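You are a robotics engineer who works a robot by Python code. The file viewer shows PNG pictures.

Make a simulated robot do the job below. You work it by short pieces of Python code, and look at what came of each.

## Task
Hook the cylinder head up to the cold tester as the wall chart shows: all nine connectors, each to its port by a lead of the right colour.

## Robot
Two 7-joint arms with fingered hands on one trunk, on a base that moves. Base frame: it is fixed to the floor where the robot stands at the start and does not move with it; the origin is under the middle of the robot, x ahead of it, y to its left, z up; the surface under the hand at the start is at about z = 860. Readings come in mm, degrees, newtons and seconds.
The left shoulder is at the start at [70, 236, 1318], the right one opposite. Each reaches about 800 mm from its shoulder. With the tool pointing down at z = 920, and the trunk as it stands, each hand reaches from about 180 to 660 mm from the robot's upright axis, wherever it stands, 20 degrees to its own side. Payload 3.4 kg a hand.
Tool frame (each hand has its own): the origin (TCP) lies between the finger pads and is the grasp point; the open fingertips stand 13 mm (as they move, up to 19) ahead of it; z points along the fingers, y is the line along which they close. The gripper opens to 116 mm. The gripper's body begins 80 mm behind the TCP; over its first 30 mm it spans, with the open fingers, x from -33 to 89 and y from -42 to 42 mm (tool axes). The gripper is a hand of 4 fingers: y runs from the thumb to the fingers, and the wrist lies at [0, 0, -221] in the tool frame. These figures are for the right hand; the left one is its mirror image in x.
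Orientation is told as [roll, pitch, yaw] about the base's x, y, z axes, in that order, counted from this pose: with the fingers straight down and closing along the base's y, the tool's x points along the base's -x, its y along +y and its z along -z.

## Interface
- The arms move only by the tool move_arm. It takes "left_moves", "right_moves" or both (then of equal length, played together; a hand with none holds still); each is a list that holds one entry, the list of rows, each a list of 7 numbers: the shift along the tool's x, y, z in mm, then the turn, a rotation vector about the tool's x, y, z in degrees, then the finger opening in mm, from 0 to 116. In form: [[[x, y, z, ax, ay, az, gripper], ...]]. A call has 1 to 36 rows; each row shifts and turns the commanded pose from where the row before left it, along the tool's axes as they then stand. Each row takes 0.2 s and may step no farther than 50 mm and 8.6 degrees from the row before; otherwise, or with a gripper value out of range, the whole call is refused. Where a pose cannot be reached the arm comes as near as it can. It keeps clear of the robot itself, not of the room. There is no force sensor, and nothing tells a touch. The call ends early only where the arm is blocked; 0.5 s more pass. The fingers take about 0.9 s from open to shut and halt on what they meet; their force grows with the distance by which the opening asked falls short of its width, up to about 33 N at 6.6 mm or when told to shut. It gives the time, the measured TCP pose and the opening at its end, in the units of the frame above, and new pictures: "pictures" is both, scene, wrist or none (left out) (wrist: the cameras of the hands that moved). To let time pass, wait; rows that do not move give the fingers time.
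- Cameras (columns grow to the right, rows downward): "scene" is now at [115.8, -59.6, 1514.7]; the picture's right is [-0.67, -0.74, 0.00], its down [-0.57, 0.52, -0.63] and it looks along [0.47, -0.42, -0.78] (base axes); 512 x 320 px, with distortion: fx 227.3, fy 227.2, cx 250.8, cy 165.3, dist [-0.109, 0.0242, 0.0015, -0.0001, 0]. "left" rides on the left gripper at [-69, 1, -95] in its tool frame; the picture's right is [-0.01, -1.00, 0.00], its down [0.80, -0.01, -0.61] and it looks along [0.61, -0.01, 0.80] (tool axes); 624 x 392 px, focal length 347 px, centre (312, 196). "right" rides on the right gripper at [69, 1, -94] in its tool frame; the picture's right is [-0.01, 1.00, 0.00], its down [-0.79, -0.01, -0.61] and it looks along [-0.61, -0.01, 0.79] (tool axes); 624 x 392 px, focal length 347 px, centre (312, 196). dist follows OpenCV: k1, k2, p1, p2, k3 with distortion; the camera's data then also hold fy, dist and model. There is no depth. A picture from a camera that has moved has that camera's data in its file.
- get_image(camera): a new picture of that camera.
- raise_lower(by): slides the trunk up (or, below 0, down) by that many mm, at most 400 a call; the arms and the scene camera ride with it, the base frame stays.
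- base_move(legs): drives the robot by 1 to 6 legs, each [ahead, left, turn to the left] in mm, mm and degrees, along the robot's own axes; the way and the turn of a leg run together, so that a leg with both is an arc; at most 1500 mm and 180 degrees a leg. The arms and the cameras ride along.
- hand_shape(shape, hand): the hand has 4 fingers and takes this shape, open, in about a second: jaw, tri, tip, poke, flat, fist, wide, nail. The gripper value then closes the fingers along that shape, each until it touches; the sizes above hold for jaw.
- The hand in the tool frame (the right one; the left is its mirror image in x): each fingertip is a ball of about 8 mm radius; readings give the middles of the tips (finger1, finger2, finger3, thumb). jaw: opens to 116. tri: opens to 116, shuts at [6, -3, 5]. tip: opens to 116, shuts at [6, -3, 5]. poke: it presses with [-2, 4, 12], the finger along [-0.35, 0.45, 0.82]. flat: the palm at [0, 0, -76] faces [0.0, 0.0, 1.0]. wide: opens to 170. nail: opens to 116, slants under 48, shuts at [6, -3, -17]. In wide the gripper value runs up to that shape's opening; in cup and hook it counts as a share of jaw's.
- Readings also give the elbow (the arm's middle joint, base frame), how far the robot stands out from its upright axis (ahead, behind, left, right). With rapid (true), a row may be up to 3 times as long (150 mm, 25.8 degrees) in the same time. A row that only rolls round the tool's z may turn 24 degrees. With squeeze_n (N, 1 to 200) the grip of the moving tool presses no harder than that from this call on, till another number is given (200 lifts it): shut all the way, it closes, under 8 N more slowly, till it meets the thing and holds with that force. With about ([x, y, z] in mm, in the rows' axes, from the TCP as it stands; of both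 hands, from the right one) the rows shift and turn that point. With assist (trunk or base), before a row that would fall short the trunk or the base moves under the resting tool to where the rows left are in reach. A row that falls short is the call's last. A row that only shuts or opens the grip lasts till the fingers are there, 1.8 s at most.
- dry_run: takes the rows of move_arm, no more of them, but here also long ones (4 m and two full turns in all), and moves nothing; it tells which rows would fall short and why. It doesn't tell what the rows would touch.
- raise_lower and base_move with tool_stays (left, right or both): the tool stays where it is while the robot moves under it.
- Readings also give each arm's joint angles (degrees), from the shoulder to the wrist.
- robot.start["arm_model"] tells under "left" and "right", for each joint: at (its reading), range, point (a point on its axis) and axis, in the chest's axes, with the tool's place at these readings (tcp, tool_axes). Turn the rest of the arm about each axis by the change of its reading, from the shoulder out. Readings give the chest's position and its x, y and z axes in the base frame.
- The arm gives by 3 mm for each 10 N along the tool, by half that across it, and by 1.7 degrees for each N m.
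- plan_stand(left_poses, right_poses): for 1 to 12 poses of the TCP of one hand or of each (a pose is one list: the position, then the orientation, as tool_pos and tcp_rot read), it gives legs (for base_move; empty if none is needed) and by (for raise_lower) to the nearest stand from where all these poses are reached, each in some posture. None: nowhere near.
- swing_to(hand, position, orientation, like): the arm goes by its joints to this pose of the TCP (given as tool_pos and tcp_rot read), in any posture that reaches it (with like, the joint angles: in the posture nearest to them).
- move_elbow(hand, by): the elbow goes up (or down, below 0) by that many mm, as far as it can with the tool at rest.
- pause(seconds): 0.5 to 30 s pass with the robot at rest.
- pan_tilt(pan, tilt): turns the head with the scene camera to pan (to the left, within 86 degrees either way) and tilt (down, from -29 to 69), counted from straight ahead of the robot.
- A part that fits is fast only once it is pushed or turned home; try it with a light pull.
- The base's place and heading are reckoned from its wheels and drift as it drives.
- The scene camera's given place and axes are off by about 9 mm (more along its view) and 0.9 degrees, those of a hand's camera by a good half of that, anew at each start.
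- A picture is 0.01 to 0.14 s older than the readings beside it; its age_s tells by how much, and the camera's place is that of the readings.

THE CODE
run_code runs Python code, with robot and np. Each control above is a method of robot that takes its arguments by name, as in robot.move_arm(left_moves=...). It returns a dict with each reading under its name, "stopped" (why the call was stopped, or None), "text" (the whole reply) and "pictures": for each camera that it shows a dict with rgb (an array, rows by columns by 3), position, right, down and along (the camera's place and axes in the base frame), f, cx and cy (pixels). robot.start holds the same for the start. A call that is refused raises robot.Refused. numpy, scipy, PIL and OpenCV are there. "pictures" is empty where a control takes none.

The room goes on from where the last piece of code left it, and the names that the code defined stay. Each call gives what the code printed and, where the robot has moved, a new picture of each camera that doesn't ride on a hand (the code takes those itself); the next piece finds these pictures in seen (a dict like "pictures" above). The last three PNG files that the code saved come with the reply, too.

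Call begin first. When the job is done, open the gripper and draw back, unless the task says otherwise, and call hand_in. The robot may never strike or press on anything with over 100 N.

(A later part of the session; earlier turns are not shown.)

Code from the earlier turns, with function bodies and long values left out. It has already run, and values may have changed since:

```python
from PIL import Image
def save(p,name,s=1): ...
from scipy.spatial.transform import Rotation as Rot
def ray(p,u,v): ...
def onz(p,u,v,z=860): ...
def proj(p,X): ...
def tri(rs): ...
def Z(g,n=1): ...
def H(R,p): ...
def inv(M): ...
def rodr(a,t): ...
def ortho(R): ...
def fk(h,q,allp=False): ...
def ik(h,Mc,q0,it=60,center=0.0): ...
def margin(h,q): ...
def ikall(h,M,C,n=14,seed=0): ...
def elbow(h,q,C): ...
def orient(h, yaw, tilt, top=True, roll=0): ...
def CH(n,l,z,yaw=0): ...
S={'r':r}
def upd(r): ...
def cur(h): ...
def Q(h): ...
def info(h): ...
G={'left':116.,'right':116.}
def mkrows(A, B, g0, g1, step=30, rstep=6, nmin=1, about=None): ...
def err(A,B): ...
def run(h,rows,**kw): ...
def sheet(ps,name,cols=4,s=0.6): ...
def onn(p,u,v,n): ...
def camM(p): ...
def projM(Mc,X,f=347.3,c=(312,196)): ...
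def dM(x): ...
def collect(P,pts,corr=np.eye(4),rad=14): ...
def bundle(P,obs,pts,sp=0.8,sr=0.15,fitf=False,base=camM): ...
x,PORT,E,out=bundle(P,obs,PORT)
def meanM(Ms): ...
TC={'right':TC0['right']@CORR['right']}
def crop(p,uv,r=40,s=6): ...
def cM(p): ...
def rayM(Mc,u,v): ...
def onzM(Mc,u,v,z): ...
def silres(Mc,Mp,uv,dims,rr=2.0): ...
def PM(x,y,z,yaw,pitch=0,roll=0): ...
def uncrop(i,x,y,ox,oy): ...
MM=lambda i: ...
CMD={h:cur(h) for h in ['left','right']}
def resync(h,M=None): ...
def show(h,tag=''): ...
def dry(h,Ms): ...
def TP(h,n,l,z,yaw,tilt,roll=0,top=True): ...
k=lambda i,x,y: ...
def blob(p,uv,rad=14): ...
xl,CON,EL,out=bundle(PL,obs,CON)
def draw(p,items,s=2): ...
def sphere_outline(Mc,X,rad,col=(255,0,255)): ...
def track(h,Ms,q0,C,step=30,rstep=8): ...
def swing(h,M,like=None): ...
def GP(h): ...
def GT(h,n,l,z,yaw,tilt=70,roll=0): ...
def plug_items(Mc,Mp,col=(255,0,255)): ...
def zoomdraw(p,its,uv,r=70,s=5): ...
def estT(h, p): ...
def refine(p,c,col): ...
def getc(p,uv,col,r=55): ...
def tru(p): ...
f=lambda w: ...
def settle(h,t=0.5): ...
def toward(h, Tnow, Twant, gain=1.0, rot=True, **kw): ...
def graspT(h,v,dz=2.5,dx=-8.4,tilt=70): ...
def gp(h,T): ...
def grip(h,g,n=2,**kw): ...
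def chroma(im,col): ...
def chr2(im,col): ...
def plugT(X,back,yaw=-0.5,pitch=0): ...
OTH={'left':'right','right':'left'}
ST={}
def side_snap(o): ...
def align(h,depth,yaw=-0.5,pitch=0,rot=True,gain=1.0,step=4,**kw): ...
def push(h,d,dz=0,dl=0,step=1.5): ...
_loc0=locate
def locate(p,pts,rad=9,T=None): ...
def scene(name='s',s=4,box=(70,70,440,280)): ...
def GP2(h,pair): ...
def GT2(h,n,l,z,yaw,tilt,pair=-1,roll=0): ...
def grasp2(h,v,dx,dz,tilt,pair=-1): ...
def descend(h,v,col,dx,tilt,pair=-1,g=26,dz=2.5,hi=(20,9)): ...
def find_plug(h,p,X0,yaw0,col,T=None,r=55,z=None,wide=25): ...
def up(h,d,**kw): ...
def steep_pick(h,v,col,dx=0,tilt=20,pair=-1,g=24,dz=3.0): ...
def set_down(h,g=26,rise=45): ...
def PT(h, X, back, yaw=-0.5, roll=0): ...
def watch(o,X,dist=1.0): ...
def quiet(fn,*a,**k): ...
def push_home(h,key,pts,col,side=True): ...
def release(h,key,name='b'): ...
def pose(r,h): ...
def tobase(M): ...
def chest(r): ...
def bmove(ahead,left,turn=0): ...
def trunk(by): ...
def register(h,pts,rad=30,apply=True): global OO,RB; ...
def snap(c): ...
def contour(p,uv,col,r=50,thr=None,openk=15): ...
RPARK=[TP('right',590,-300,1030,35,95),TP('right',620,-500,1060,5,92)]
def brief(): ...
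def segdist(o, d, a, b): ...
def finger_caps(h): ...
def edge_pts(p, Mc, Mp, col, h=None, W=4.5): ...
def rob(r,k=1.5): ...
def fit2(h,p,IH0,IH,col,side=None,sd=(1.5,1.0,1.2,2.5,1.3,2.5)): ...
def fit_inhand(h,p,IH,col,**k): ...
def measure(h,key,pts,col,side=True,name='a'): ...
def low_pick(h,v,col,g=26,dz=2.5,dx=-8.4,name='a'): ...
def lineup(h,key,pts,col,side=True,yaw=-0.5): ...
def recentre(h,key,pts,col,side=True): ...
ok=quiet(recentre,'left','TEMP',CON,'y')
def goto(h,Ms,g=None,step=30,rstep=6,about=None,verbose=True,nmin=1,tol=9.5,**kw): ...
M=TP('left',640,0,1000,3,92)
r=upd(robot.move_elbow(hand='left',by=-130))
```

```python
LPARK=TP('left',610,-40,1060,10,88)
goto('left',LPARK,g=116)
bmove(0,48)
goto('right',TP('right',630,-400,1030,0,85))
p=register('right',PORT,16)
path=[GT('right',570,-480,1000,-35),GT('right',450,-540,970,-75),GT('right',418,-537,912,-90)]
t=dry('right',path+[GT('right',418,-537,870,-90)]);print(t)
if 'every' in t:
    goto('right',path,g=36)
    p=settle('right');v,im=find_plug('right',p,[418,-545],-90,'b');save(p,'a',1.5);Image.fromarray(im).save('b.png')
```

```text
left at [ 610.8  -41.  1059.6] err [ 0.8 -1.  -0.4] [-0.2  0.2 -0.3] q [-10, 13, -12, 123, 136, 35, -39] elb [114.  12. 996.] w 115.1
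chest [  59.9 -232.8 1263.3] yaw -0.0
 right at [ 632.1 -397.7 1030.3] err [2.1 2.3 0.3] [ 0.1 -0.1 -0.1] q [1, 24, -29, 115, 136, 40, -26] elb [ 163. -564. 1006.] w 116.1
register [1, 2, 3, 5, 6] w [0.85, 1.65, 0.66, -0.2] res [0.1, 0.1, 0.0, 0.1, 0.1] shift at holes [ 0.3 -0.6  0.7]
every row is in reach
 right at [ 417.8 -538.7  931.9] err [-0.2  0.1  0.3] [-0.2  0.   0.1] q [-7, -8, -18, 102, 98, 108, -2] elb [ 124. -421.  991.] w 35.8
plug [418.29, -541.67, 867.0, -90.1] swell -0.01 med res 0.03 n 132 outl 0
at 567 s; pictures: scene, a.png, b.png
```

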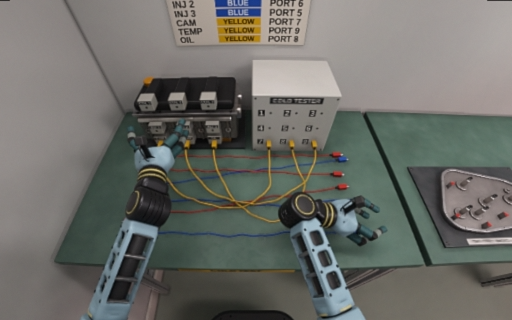

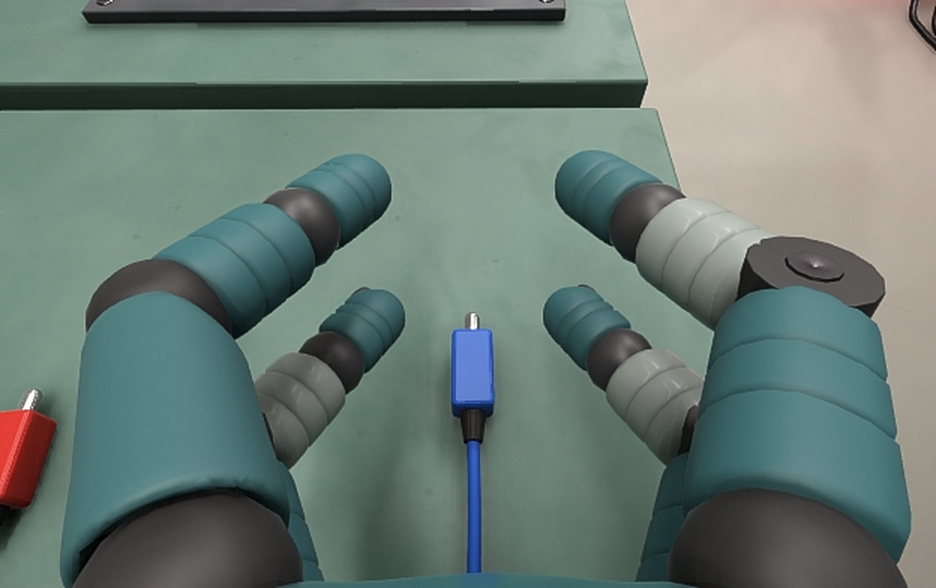

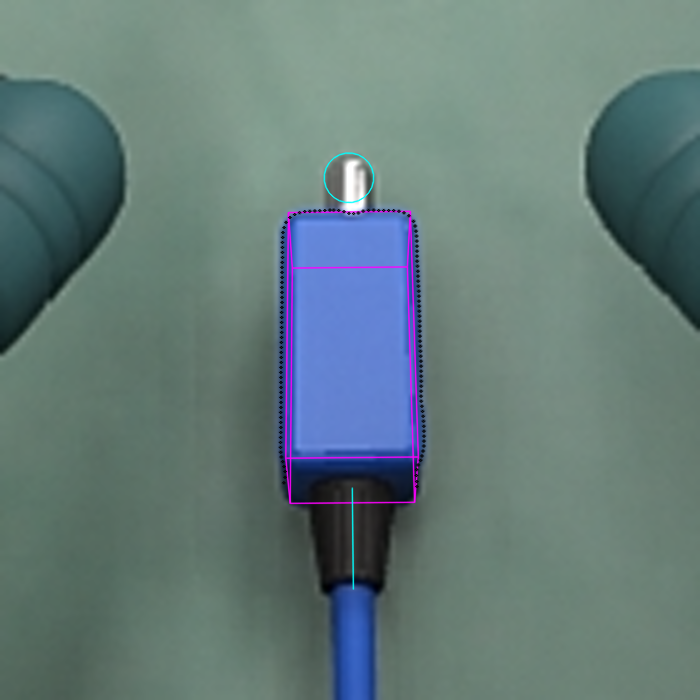

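```python
def firm(h):
    grip(h,17);grip(h,7);upd(robot.pause(seconds=0.5))
    for g in (4,1):
        f=np.array(S['r'][h+'_fingertips'])
        if f[0,1]-f[3,1]<14: break
        grip(h,g);upd(robot.pause(seconds=0.5))
def low_pick(h,v,col,g=26,dz=2.5,dx=-8.4,name='a'):
    v,p=descend(h,v,col,dx,70,-1,g,dz)
    IH0=inv(p['T'])@PM(*v);IH0[1,3]=0.6*IH0[1,3]+0.4*{'left':1.1,'right':0.2}[h];print('IH0',IH0[:3,3],IH0[:3,0].round(3).tolist())
    firm(h);p2=settle(h);S['zc_'+h]=gp(h,CMD[h])[2]
    up(h,15,step=5,verbose=False);p3=settle(h)
    IH,im=fit_inhand(h,p3,IH0,col);ST.update(IH0=IH0,IH=IH,skip=None)
    sheet([crop(q,(320,185 if h=='right' else 215),(75,100),3) for q in (p,p2)]+[im[:,75:525]],name,3,1)
    return v
def safe(h,path,**kw):
    t=dry(h,path)
    if 'every' not in t: print(t);raise RuntimeError('not in reach')
    return goto(h,path,**kw)
v=quiet(low_pick,'right',v,'b',g=24,name='c');print(S['log'][-560:])
safe('right',[GT('right',430,-520,950,-80),GT('right',510,-420,985,-40),GT('right',600,-363,990,-0.5),PT('right',PORT[5],45)],step=20,rstep=5)
safe('left',[TP('left',600,-150,1050,-30,92),watch('left',PORT[5])])
quiet(lineup,'right',5,PORT,'b');brief();sheet([ST['p'],ST['pl']],'b',2,1.3)
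```

```text
.92, 867.0, -90.14] swell -0.05 med res 0.03 n 156 outl 4
left over [-0.   0.1 -0.9]
 right at [ 416.7 -535.5  890.2] err [-0.9  0.   1.1] [ 0.1 -0.1 -0.2] q [-7, -9, -17, 94, 100, 105, 6] elb [ 128. -416.  993.] w 23.8
IH0 [-19.4   0.1  14. ] [0.338, 0.002, 0.941]
grip 17 17.2 [[19.2, 16.3, 5.0], [-18.5, 17.4, 4.8], [-18.9, -16.4, 4.7], [17.5, -17.6, 5.6]]
grip 7 10.8 [[18.9, 4.9, 0.1], [-18.8, 12.4, 4.0], [-19.1, -12.3, 4.6], [18.3, -7.3, 1.6]]
inhand d [-0.96, -0.06, -0.02, 0.43, 0.0, 0.1, -0.03, -0.55] main 86 0.02 side 0 9.0 tip [-11.6   0.1  35.7]

 right at [ 641.6 -360.3  994.5] err [0.  1.5 0.2] [ 0.  -0.2 -0.3] q [6, 12, -29, 111, 152, 51, -48] elb [ 183. -515.  994.] w 10.9
 left at [ 605.1 -237.3 1029.8] err [ 0.1 -1.7 -0.6] [-0.1 -0.2 -0.3] q [22, 33, -46, 97, 139, -14, -11] elb [ 243.  131. 1045.] w 115.1
>> tip-hole [-43.71, 2.56, 0.1] yaw 0.3 pitch up -0.2 cmd err [1.  1.8 0.1] n (86, 73) 3 w [-0.7 -0.2  0.1  1.5  0.4  1. ]
>> tip-hole [-12.44, 0.64, -0.17] yaw -0.4 pitch up -0.3 cmd err [ 0.9  2.4 -0. ] n (85, 63) 2 w [-0.9 -0.2  0.2  1.4  0.4  0.9]
>> tip-hole [-2.44, -0.54, 0.43] yaw -0.6 pitch up 0.3 cmd err [1.4 1.9 0.2] n (85, 60) 4 w [-1.  -0.2  0.3  1.7  0.2  1.1]
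 right at [ 683.1 -363.2  993.1] err [ 0.6  1.3 -1. ] [-0.   0.1 -0.3] q [12, 10, -28, 102, 153, 49, -47] elb [ 215. -505. 1003.] w 10.9
at 590 s; pictures: scene, c.png, a.png, b.png
```

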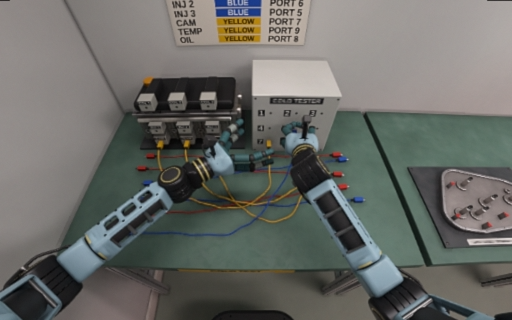

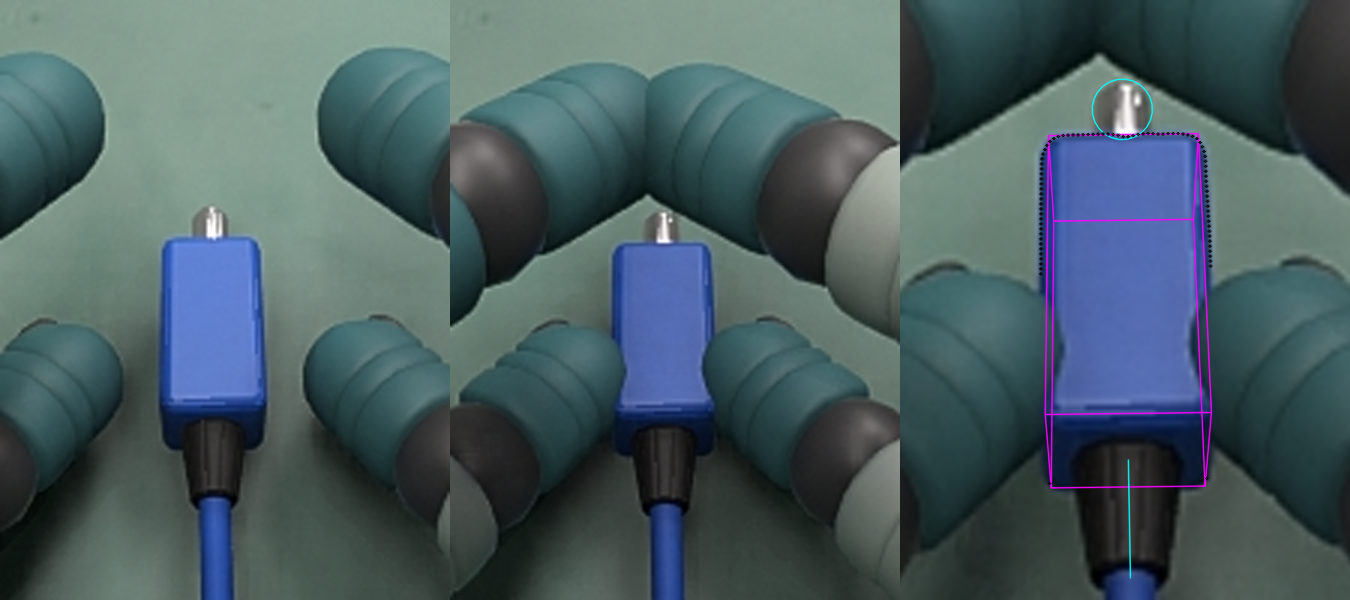

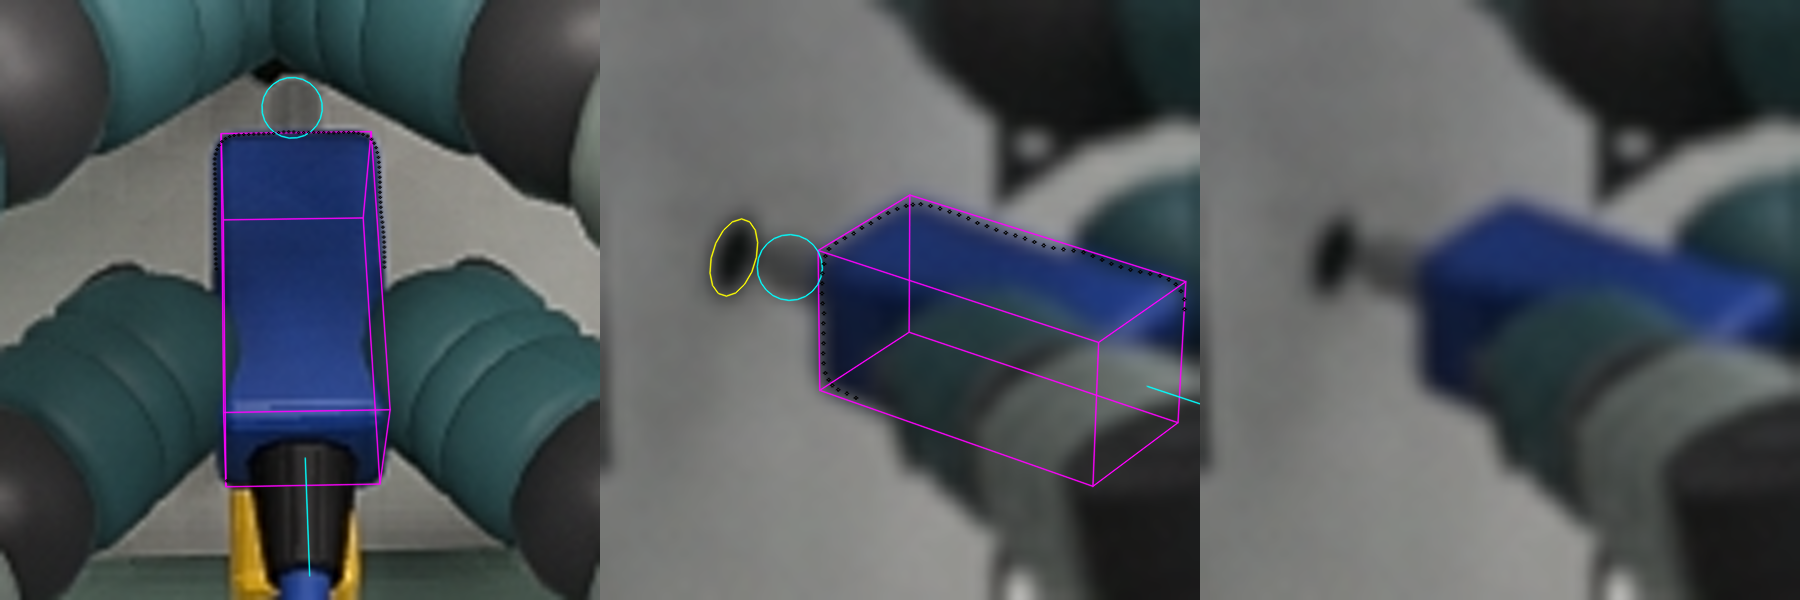

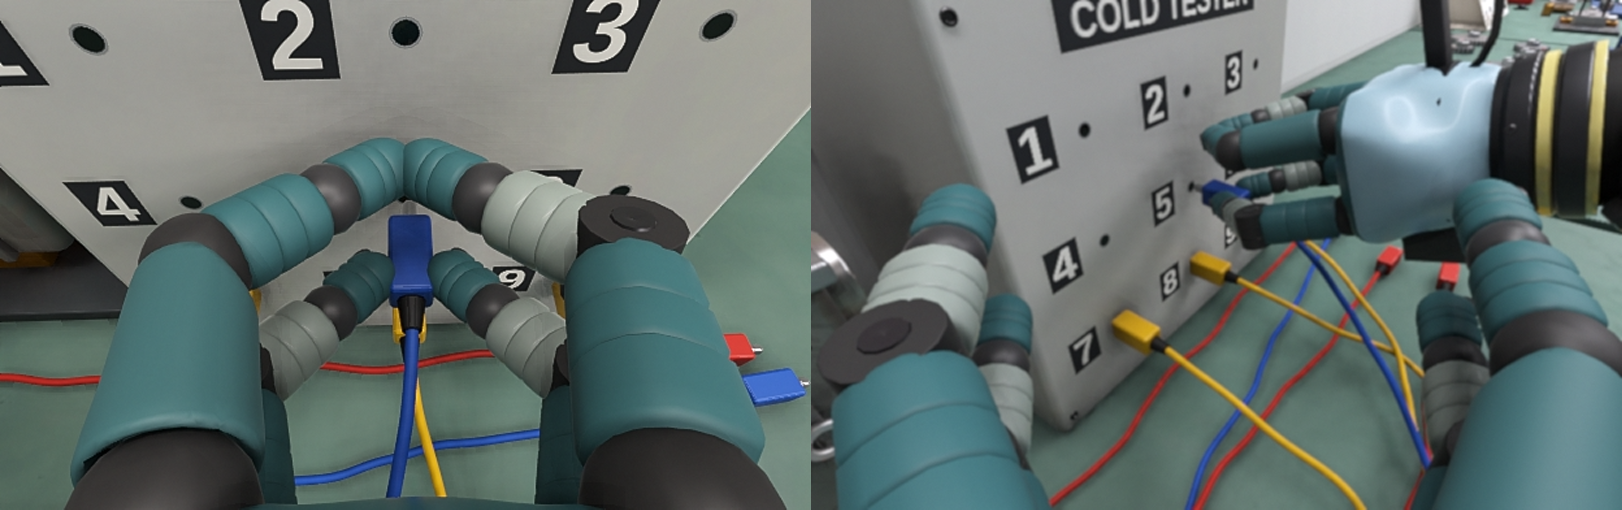

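```python
RP=TP('right',620,-480,1080,0,92)
if push_home('right',5,PORT,'b'):
    release('right',5)
    safe('right',[TP('right',630,-400,1060,0,85),RP])
    safe('left',[TP('left',600,-130,1050,-20,92),TP('left',590,-20,1040,20,85),GT('left',480,80,975,70),GT('left',415,92,912,90)],g=36)
    p=settle('left');v,im=find_plug('left',p,[415,100],90,'b');save(p,'c',1.5)
```

```text
push depth [2.85, 0.1, 0.05] lag 1.8 yaw 1.4 pit 0.2 tip [-11.5  -1.5  35.2]
push depth [4.53, 0.17, 0.11] lag 3.2 yaw 0.8 pit -0.5 tip [-11.9  -1.2  35. ]
push depth [5.96, 0.11, 0.05] lag 4.7 yaw 0.4 pit -1.6 tip [-12.6  -1.   34.7]
push depth [9.99, 0.09, 0.52] lag 4.1 yaw 0.2 pit -0.5 tip [-12.1  -0.9  34.4]
push depth [9.94, 0.04, 0.5] lag 5.8 yaw 0.2 pit -0.5 tip [-12.   -0.9  34.2]
pull depth [9.86, 0.05, 0.51] lag -1.0 yaw 0.3 pit 0.5 tip [-11.4  -1.2  35.3]
HOME
 right at [ 618.4 -478.5 1081.4] err [-1.6  1.5  1.4] [ 0.1  0.3 -0.4] q [-9, 26, -10, 123, 145, 27, -34] elb [ 116. -582. 1011.] w 27.4
 left at [417.3  93.5 927.9] err [ 2.3 -0.3 -3.7] [ 0.1 -0.2 -0.2] q [-8, -8, -15, 104, 99, 105, -3] elb [118. -43. 992.] w 35.7
plug [418.42, 103.31, 867.0, 89.81] swell 0.01 med res 0.06 n 147 outl 10
at 613 s; pictures: scene, a.png, b.png, c.png
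```

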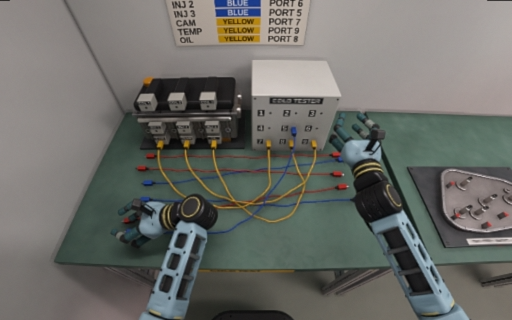

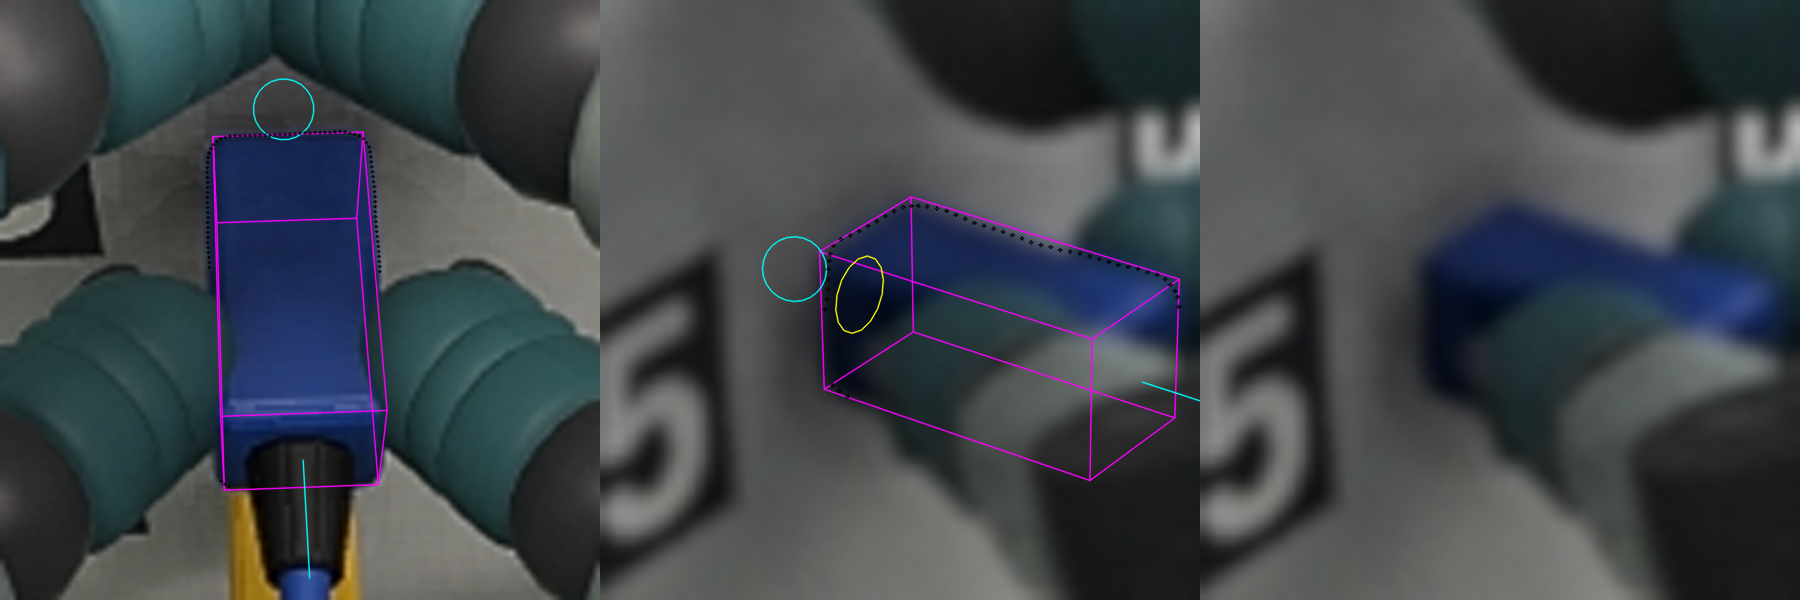

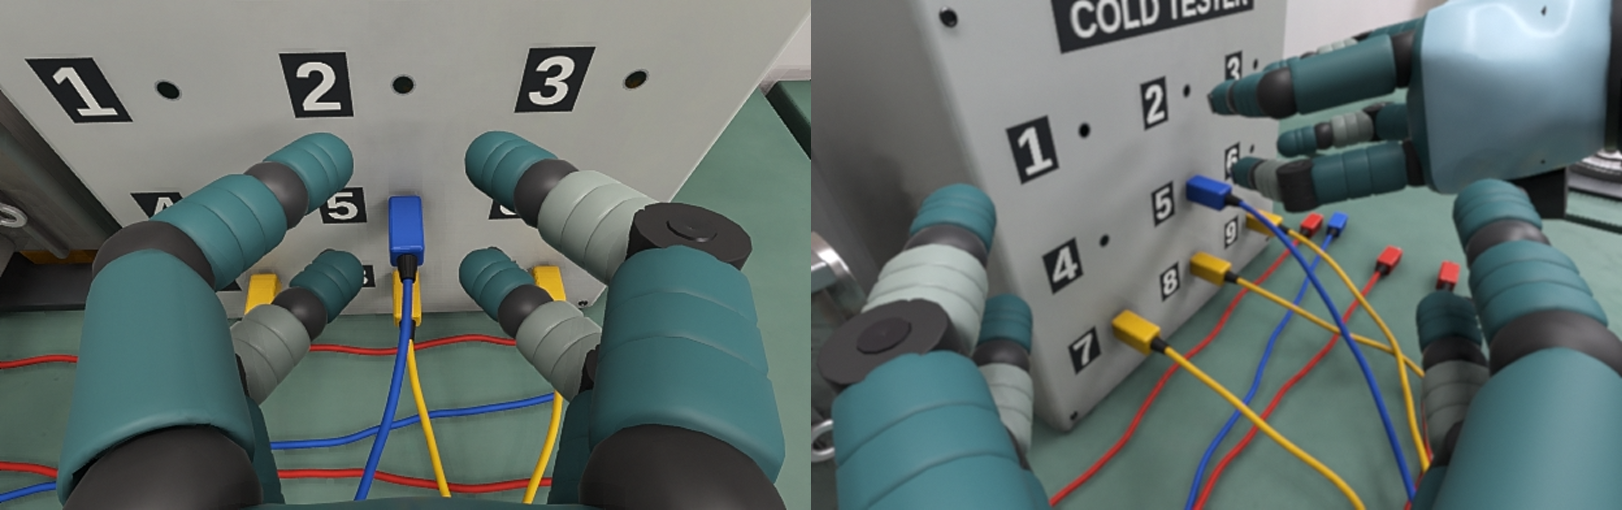

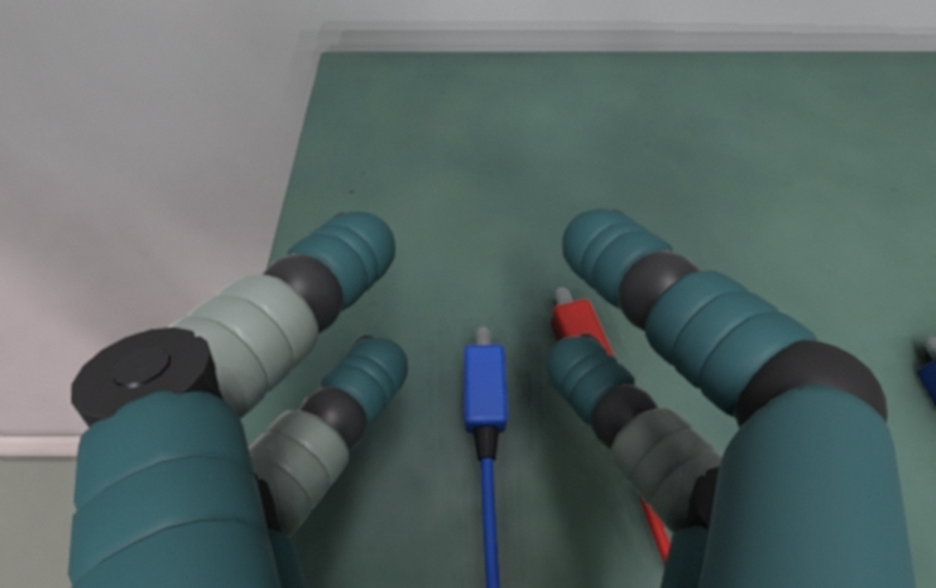

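```python
v=quiet(low_pick,'left',v,'b',g=22,name='c');print(S['log'][-560:])
safe('left',[GT('left',425,85,955,80),GT('left',510,-20,985,40),GT('left',600,-107,985,0),PT('left',CON['I3'],45,-0.3)],step=20,rstep=5)
safe('right',[TP('right',595,-340,1060,35,95),watch('right',CON['I3'])],g=116)
quiet(lineup,'left','I3',CON,'b',yaw=-0.3);brief();sheet([ST['p'],ST['pl']],'b',2,1.3)
```

```text
100, 102, 4] elb [126. -45. 993.] w 21.8
IH0 [18.9 -0.  14.3] [-0.345, -0.005, 0.939]
grip 17 16.6 [[-18.9, 15.4, 5.0], [19.1, 15.7, 3.7], [19.8, -17.3, 4.8], [-19.4, -16.0, 5.4]]
grip 7 6.7 [[-19.2, 10.9, 4.2], [18.2, 13.7, 4.1], [18.5, -14.0, 4.8], [-18.0, -11.3, 5.3]]
grip 4 4.7 [[-19.1, 9.4, 5.0], [18.8, 12.7, 5.4], [18.8, -13.1, 6.1], [-19.3, -9.5, 3.6]]
grip 1 1.9 [[-19.0, 5.3, 2.9], [19.4, 12.5, 4.5], [19.7, -10.5, 4.4], [-19.3, -3.8, 2.2]]
inhand d [0.03, 1.77, 0.38, -0.31, -0.14, -0.44, -0.17, -0.12] main 44 0.04 side 0 9.0 tip [10.1  1.4 36.7]

 left at [ 641.2 -107.9  981.7] err [-0.2  0.8 -2.6] [-0.3 -0.4 -0.3] q [4, 11, -28, 109, 151, 49, -47] elb [179.  45. 990.] w 1.9
 right at [ 605.  -232.9 1023.2] err [0.  1.2 2.1] [ 0.2 -0.  -0.2] q [20, 32, -44, 96, 138, -15, -11] elb [ 233. -596. 1041.] w 115.8
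>> tip-hole [-44.15, 1.55, -3.34] yaw -0.1 pitch up 0.6 cmd err [ 0.4  1.5 -2.9] n (45, 70) 2 w [ 0.3  1.6 -0.4 -0.  -0.4 -0.1]
>> tip-hole [-11.44, -0.25, 1.52] yaw 0.4 pitch up 0.0 cmd err [ 0.8  0.8 -1.3] n (44, 64) 1 w [ 0.5  1.5 -0.5 -0.2 -0.5  0.4]
>> tip-hole [-2.74, -0.01, 1.07] yaw -0.4 pitch up 0.2 cmd err [ 1.1  0.7 -1.3] n (44, 63) 1 w [ 0.5  1.6  0.5  0.7 -0.7  0.1]
>> tip-hole [-2.56, 0.18, 0.28] yaw -0.2 pitch up 0.4 cmd err [ 0.5  0.8 -1.2] n (44, 63) 1 w [ 0.6  1.5  0.4  1.1 -1.   0.4]
 left at [ 684.1 -109.9  984.5] err [ 1.1 -0.4 -1. ] [ 0.2 -0.2  0.2] q [12, 10, -28, 101, 155, 48, -49] elb [ 215.   36. 1002.] w 1.9
at 640 s; pictures: scene, c.png, a.png, b.png
```

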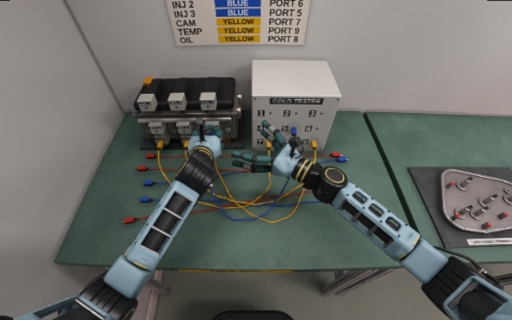

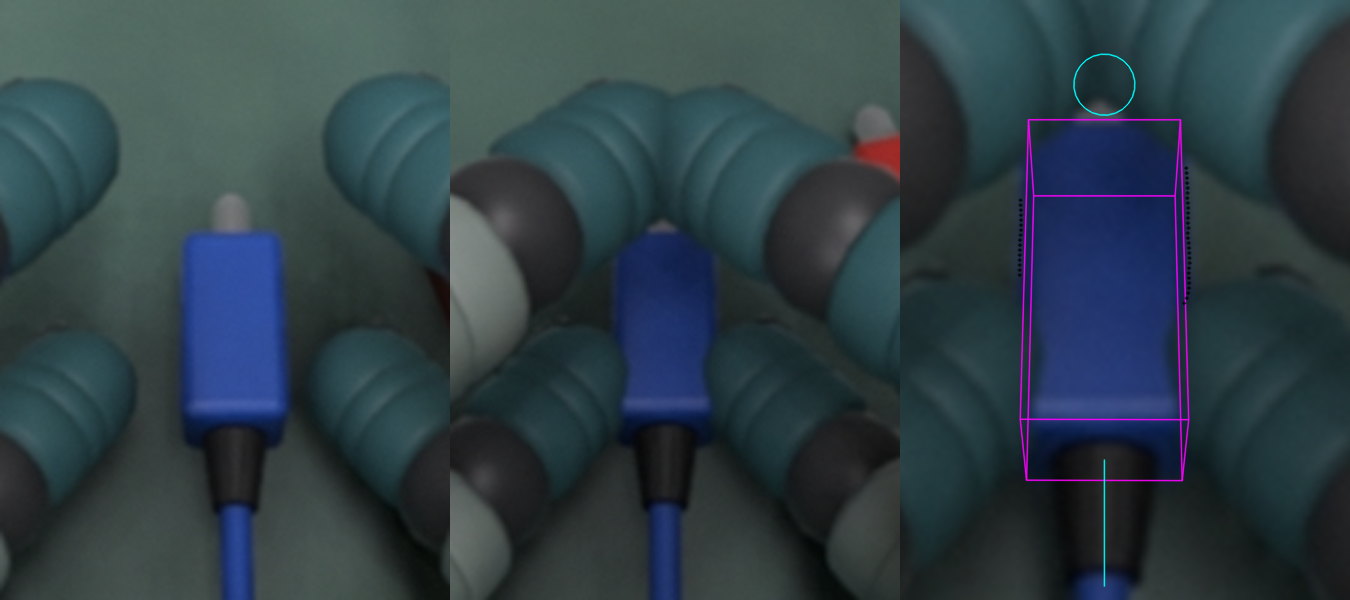

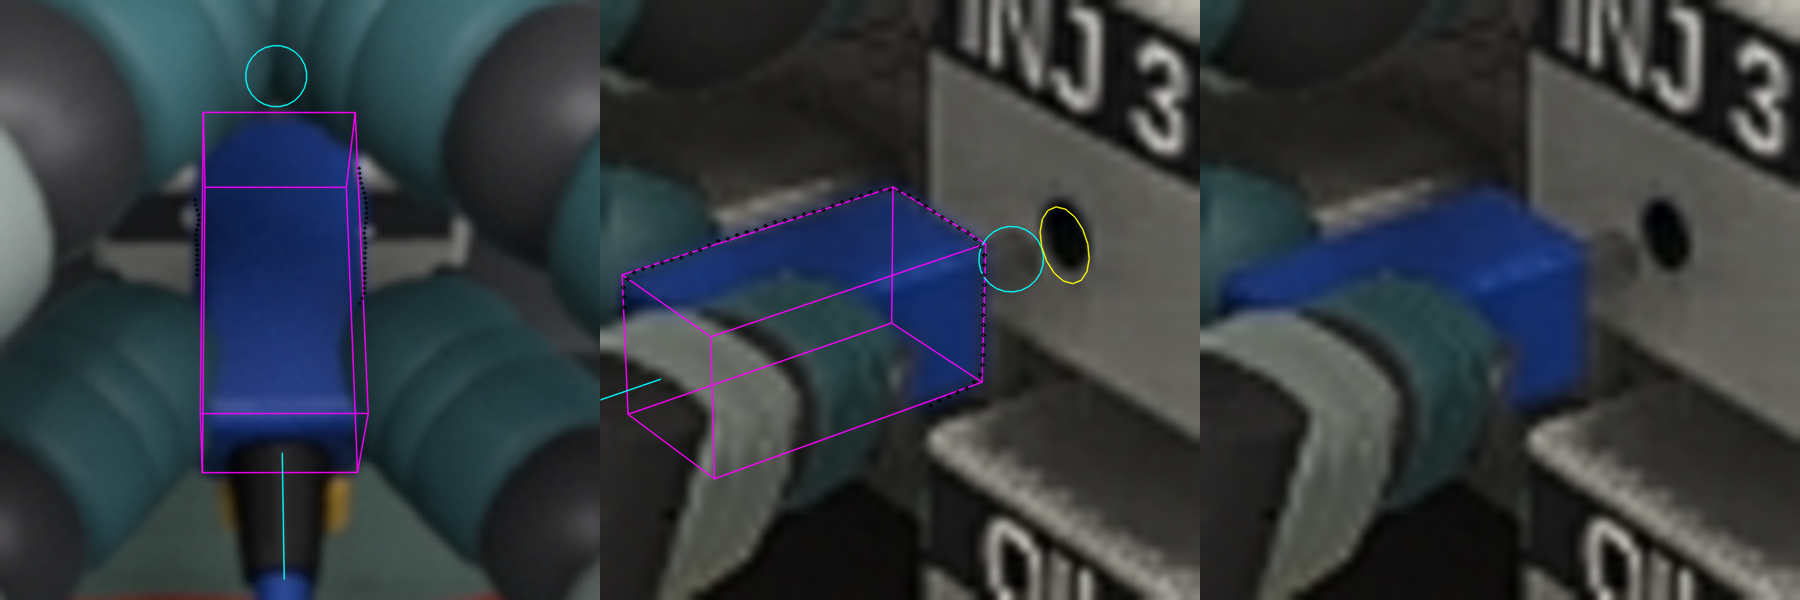

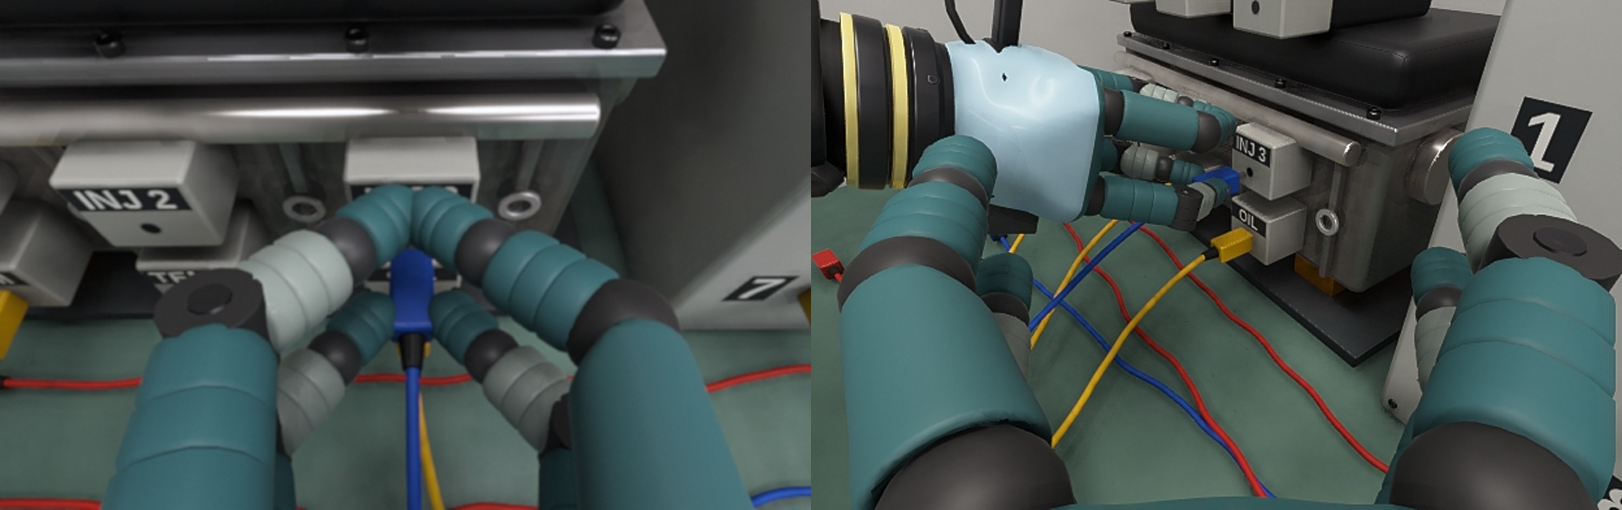

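```python
def measure(h,key,pts,col,side=True,name='a'):
    p=settle(h);T,ob=locate(p,pts);sd=None;ST['nloc']=len(ob)
    if side:
        pl=side_snap(OTH[h]);dep=((T@ST['IH'])@[24,0,0,1])[0]-pts[key][0]
        if dep<-1.7:
            TL,obl=_loc0(pl,{k:v for k,v in pts.items() if k not in ST['used']},7)
            if key in [o[0] for o in obl]: ST['scorr']=(key,TL@inv(pl['T']))
            elif ST.get('scorr',(None,))[0]==key: TL=ST['scorr'][1]@pl['T']
        elif ST.get('scorr',(None,))[0]==key: TL=ST['scorr'][1]@pl['T']
        else: TL,obl=locate(pl,pts,rad=7)
        Ml=TL@TC[OTH[h]];sd=(pl,inv(T)@Ml)
    IH,c,cl=fit2(h,p,ST['IH0'],ST['IH'],col,sd,(1.8,1.3,1.8,2.5,1.3,2.5) if side else (1.5,1.0,1.2,2.5,1.3,2.5));ST['IH']=IH
    W=T@IH;tip=(W@[24,0,0,1])[:3];d=tip-pts[key]
    yaw=np.degrees(np.arctan2(W[1,0],W[0,0]));pit=np.degrees(np.arcsin(W[2,0]))
    print('>> tip-hole',d.round(2).tolist(),'yaw',round(yaw,1),'pitch up',round(pit,1),'cmd err',err(CMD[h],T)[0],'n',ST['nfit'],len(ob),'w',ST['w'][:6])
    ims=[zoomdraw(p,plug_items(TC[h],IH)+[('c',q,0.2,(0,0,0)) for q in c],projM(TC[h],ST['IH0'][:3,3])[0],60,5)]
    if side:
        tt=np.linspace(0,2*np.pi,17);u=projM(Ml,pts[key]+3.3*np.c_[np.zeros(17),np.cos(tt),np.sin(tt)]);uv=projM(Ml,(W@[10,0,0,1])[:3])[0]
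        ims.append(zoomdraw(pl,plug_items(Ml,W)+[('c',q,0.15,(0,0,0)) for q in cl]+[('l',a,b,(255,255,0)) for a,b in zip(u[:-1],u[1:])],uv,30,10))
        ims.append(crop(pl,uv,30,10));ST['pl']=pl
    sheet(ims,name,len(ims),1)
    ST.update(T=T,W=W,d=d,yaw=yaw,pit=pit,p=p);return d
ok=quiet(recentre,'left','I3',CON,'b');brief()
import shutil;shutil.copy('a.png','c.png')
if ok and push_home('left','I3',CON,'b'):
    release('left','I3')
    safe('right',[TP('right',595,-340,1070,35,95),RP])
    safe('left',[TP('left',630,-90,1050,0,85),LPARK])
```

```text
>> tip-hole [-2.59, 0.13, 0.17] yaw -0.4 pitch up 0.4 cmd err [ 0.4  0.8 -1.3] n (44, 63) 1 w [ 0.6  1.6  0.4  1.2 -1.   0.2]
push depth [2.72, -0.42, 1.29] lag 2.3 yaw -0.6 pit 0.9 tip [ 9.   1.3 36.9]
push depth [4.84, 0.03, 0.29] lag 3.5 yaw -0.4 pit 0.5 tip [ 9.6  1.4 37. ]
push depth [5.79, -0.34, -0.25] lag 5.3 yaw -1.1 pit -0.3 tip [10.9  1.3 36.7]
push depth [10.35, -0.35, 0.3] lag 4.6 yaw -0.6 pit 0.1 tip [10.1  1.4 36.8]
push depth [10.01, -0.39, -0.15] lag 6.0 yaw -0.6 pit -0.1 tip [10.9  1.5 36.4]
pull depth [11.16, -0.38, 0.82] lag -1.5 yaw -0.3 pit 0.2 tip [ 9.5  1.6 38. ]
HOME
 right at [ 618.1 -479.3 1080.5] err [-1.9  0.7  0.5] [ 0.   0.2 -0.2] q [-6, 38, -18, 123, 137, 34, -17] elb [ 133. -630. 1040.] w 115.8
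 left at [ 610.5  -40.  1060. ] err [ 0.5 -0.   0. ] [-0.2 -0.2 -0.2] q [-8, 11, -21, 121, 125, 41, -33] elb [125.  43. 990.] w 27.5
at 658 s; pictures: scene, c.png, a.png, b.png
```

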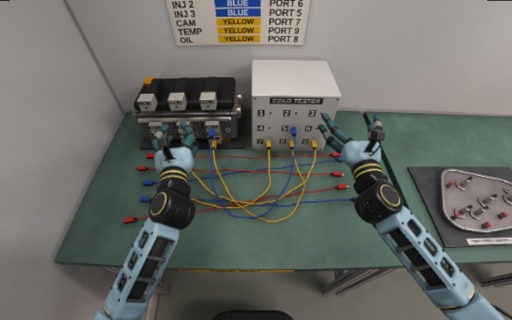

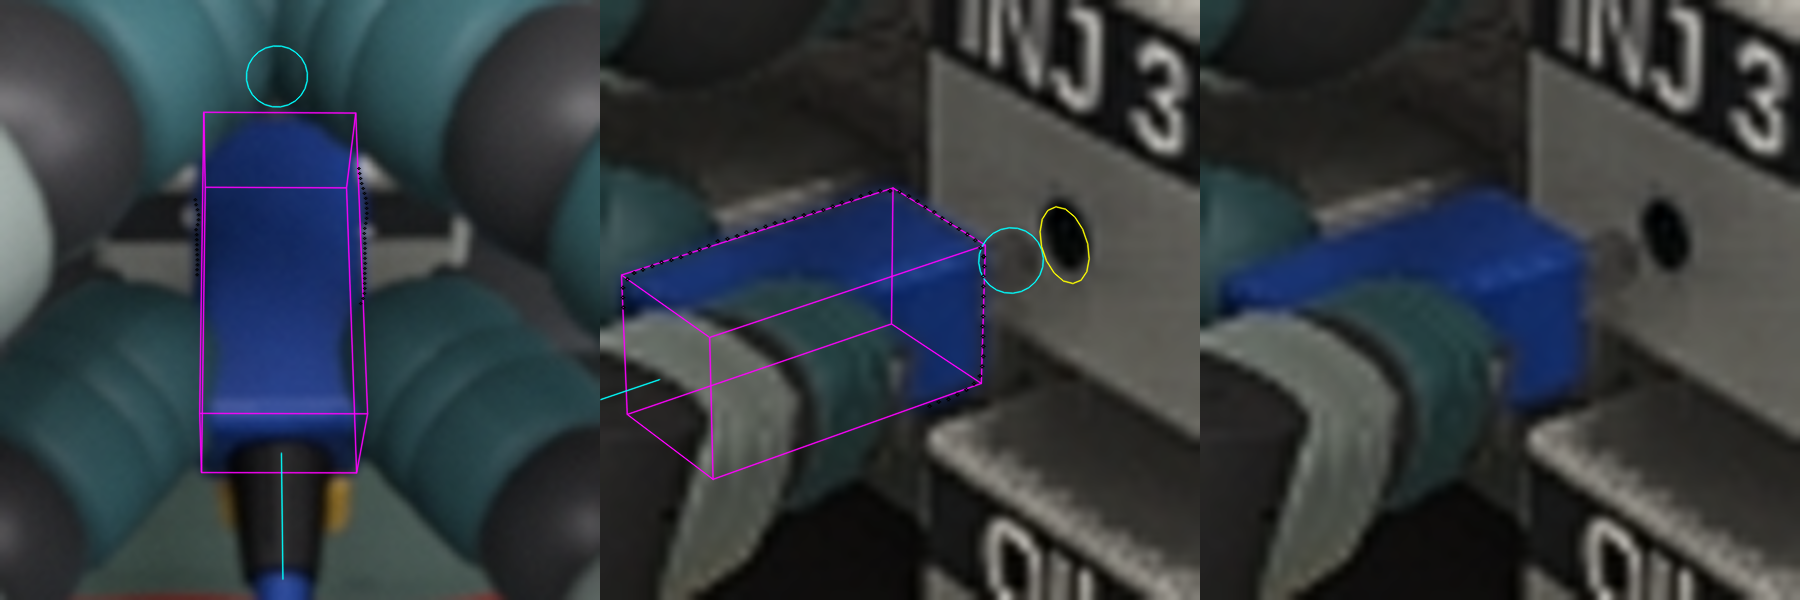

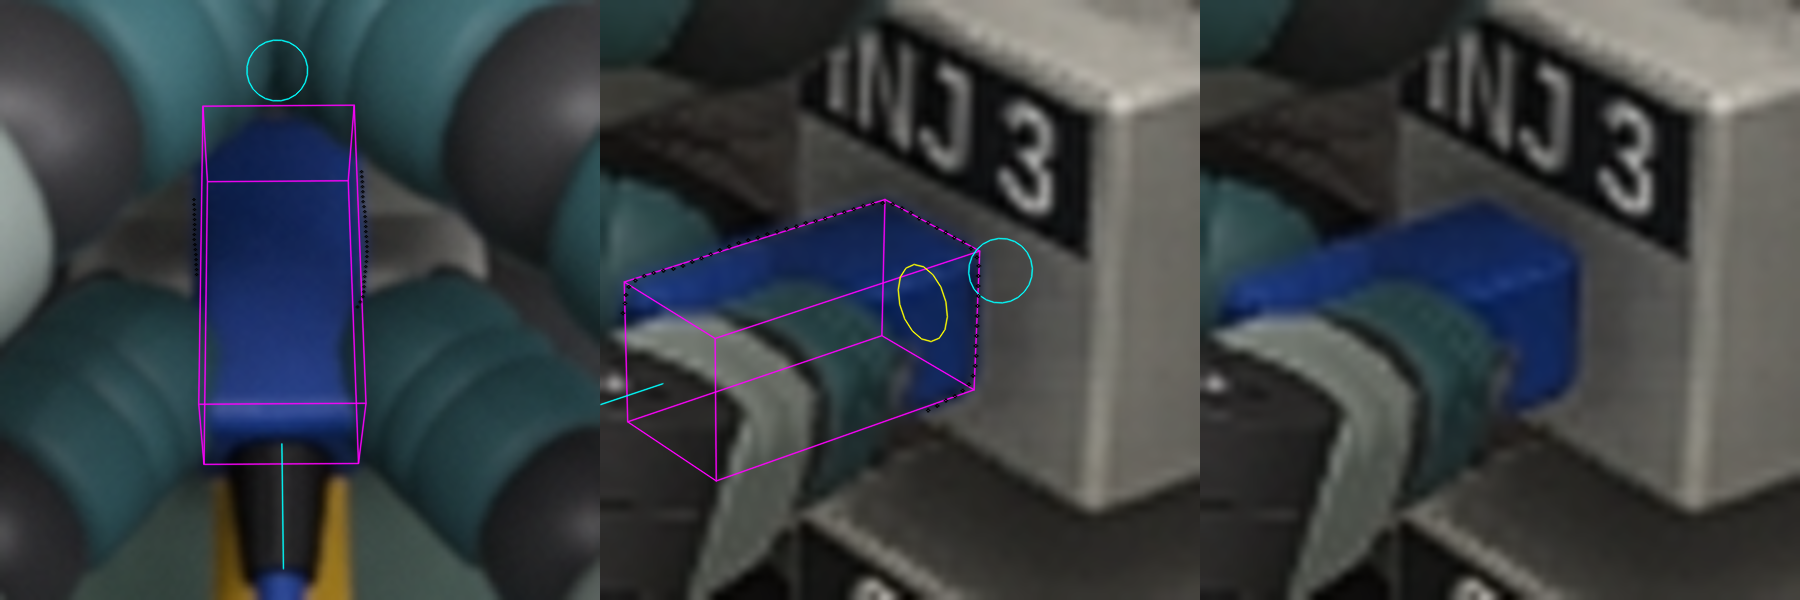

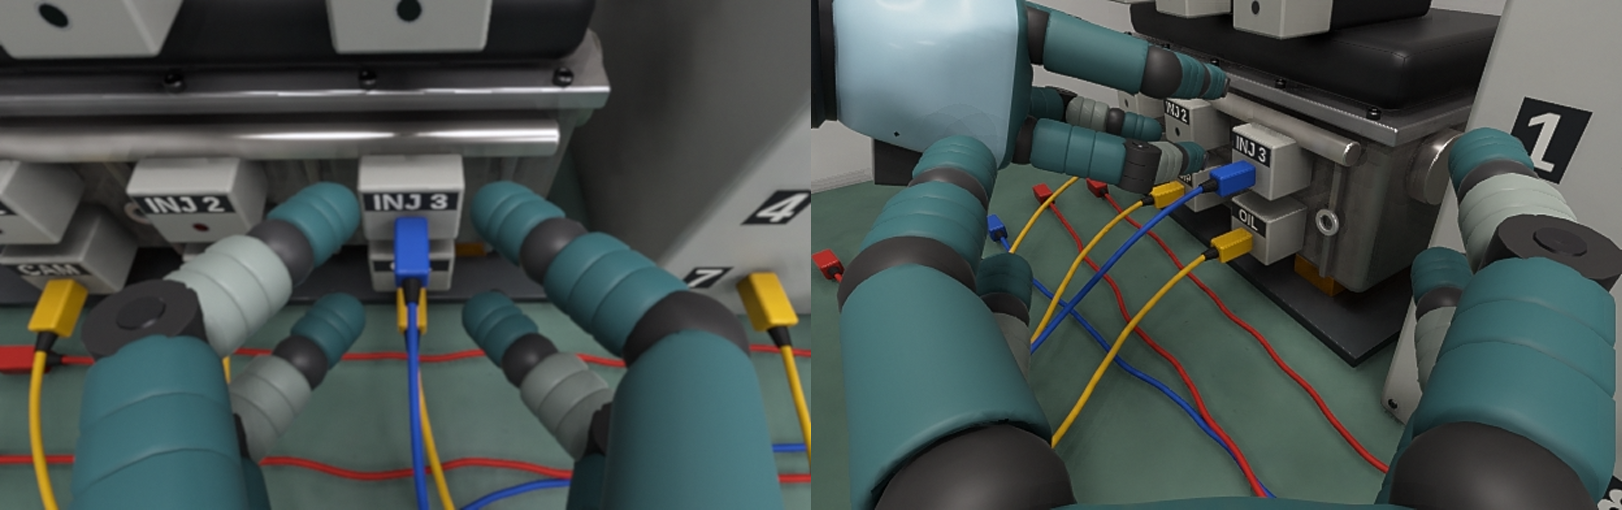

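```python
def goto2(ML,MR,step=15,rstep=4,check=True):
    if isinstance(ML,np.ndarray): ML,MR=[ML],[MR]
    rl,rr=[],[];A,B=CMD['left'],CMD['right']
    for a,b in zip(ML,MR):
        n=max(len(mkrows(A,a,0,0,step,rstep)),len(mkrows(B,b,0,0,step,rstep)))
        rl+=mkrows(A,a,0,G['left'],1e3,1e3,n,GP('left'));rr+=mkrows(B,b,0,G['right'],1e3,1e3,n,GP('right'));A,B=a,b
    for i in range(0,len(rl),36):
        if check:
            t=robot.dry_run(left_moves=[rl[i:i+36]],right_moves=[rr[i:i+36]])['text']
            if 'every' not in t:
                print(t)
                if i: resync('left');resync('right')
                raise RuntimeError('not in reach')
        r=upd(robot.move_arm(left_moves=[rl[i:i+36]],right_moves=[rr[i:i+36]]))
        odd={k:v for k,v in r.items() if 'reach' in k}
        if odd or r.get('stopped'):
            print('NOTE',odd);resync('left');resync('right');raise RuntimeError('fell short')
    CMD['left'],CMD['right']=A.copy(),B.copy();show('left');show('right')
def look(h,X,col,tilt=30,pair=-1,z=912,g=34,via=[]):
    safe(h,via+[GT2(h,X[0],X[1],z,X[2],tilt,pair)],g=g)
    p=settle(h);v,im=find_plug(h,p,X,X[2],col);return v,p,im
vl,p1,i1=look('left',(454,115,103),'r',via=[GT('left',560,30,1020,45,70),GT('left',470,105,960,95,40)])
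vr,p2,i2=look('right',(564,-513,-85),'r',via=[GT('right',590,-520,1030,-40,75),GT('right',564,-513,960,-80,40)])
sheet([p1,p2],'a',2,1.3);scene(box=(60,50,430,280))
```

```text
left at [448.8 129.6 924. ] err [-1.9  0.5 -1. ] [-0.2 -0.  -0. ] q [8, -11, 10, 112, 133, 113, -16] elb [ 202.  -47. 1000.] w 33.2
plug [453.3, 120.05, 867.0, 103.63] swell -0.0 med res 0.07 n 150 outl 11
 right at [ 566.3 -524.6  924.7] err [ 1.1  2.8 -0.3] [ 0.1  0.  -0.3] q [24, -12, 2, 89, 137, 106, -17] elb [ 264. -416. 1028.] w 33.2
plug [562.67, -514.17, 867.0, -84.71] swell -0.08 med res 0.04 n 140 outl 0
at 668 s; pictures: scene, a.png, s.png
```

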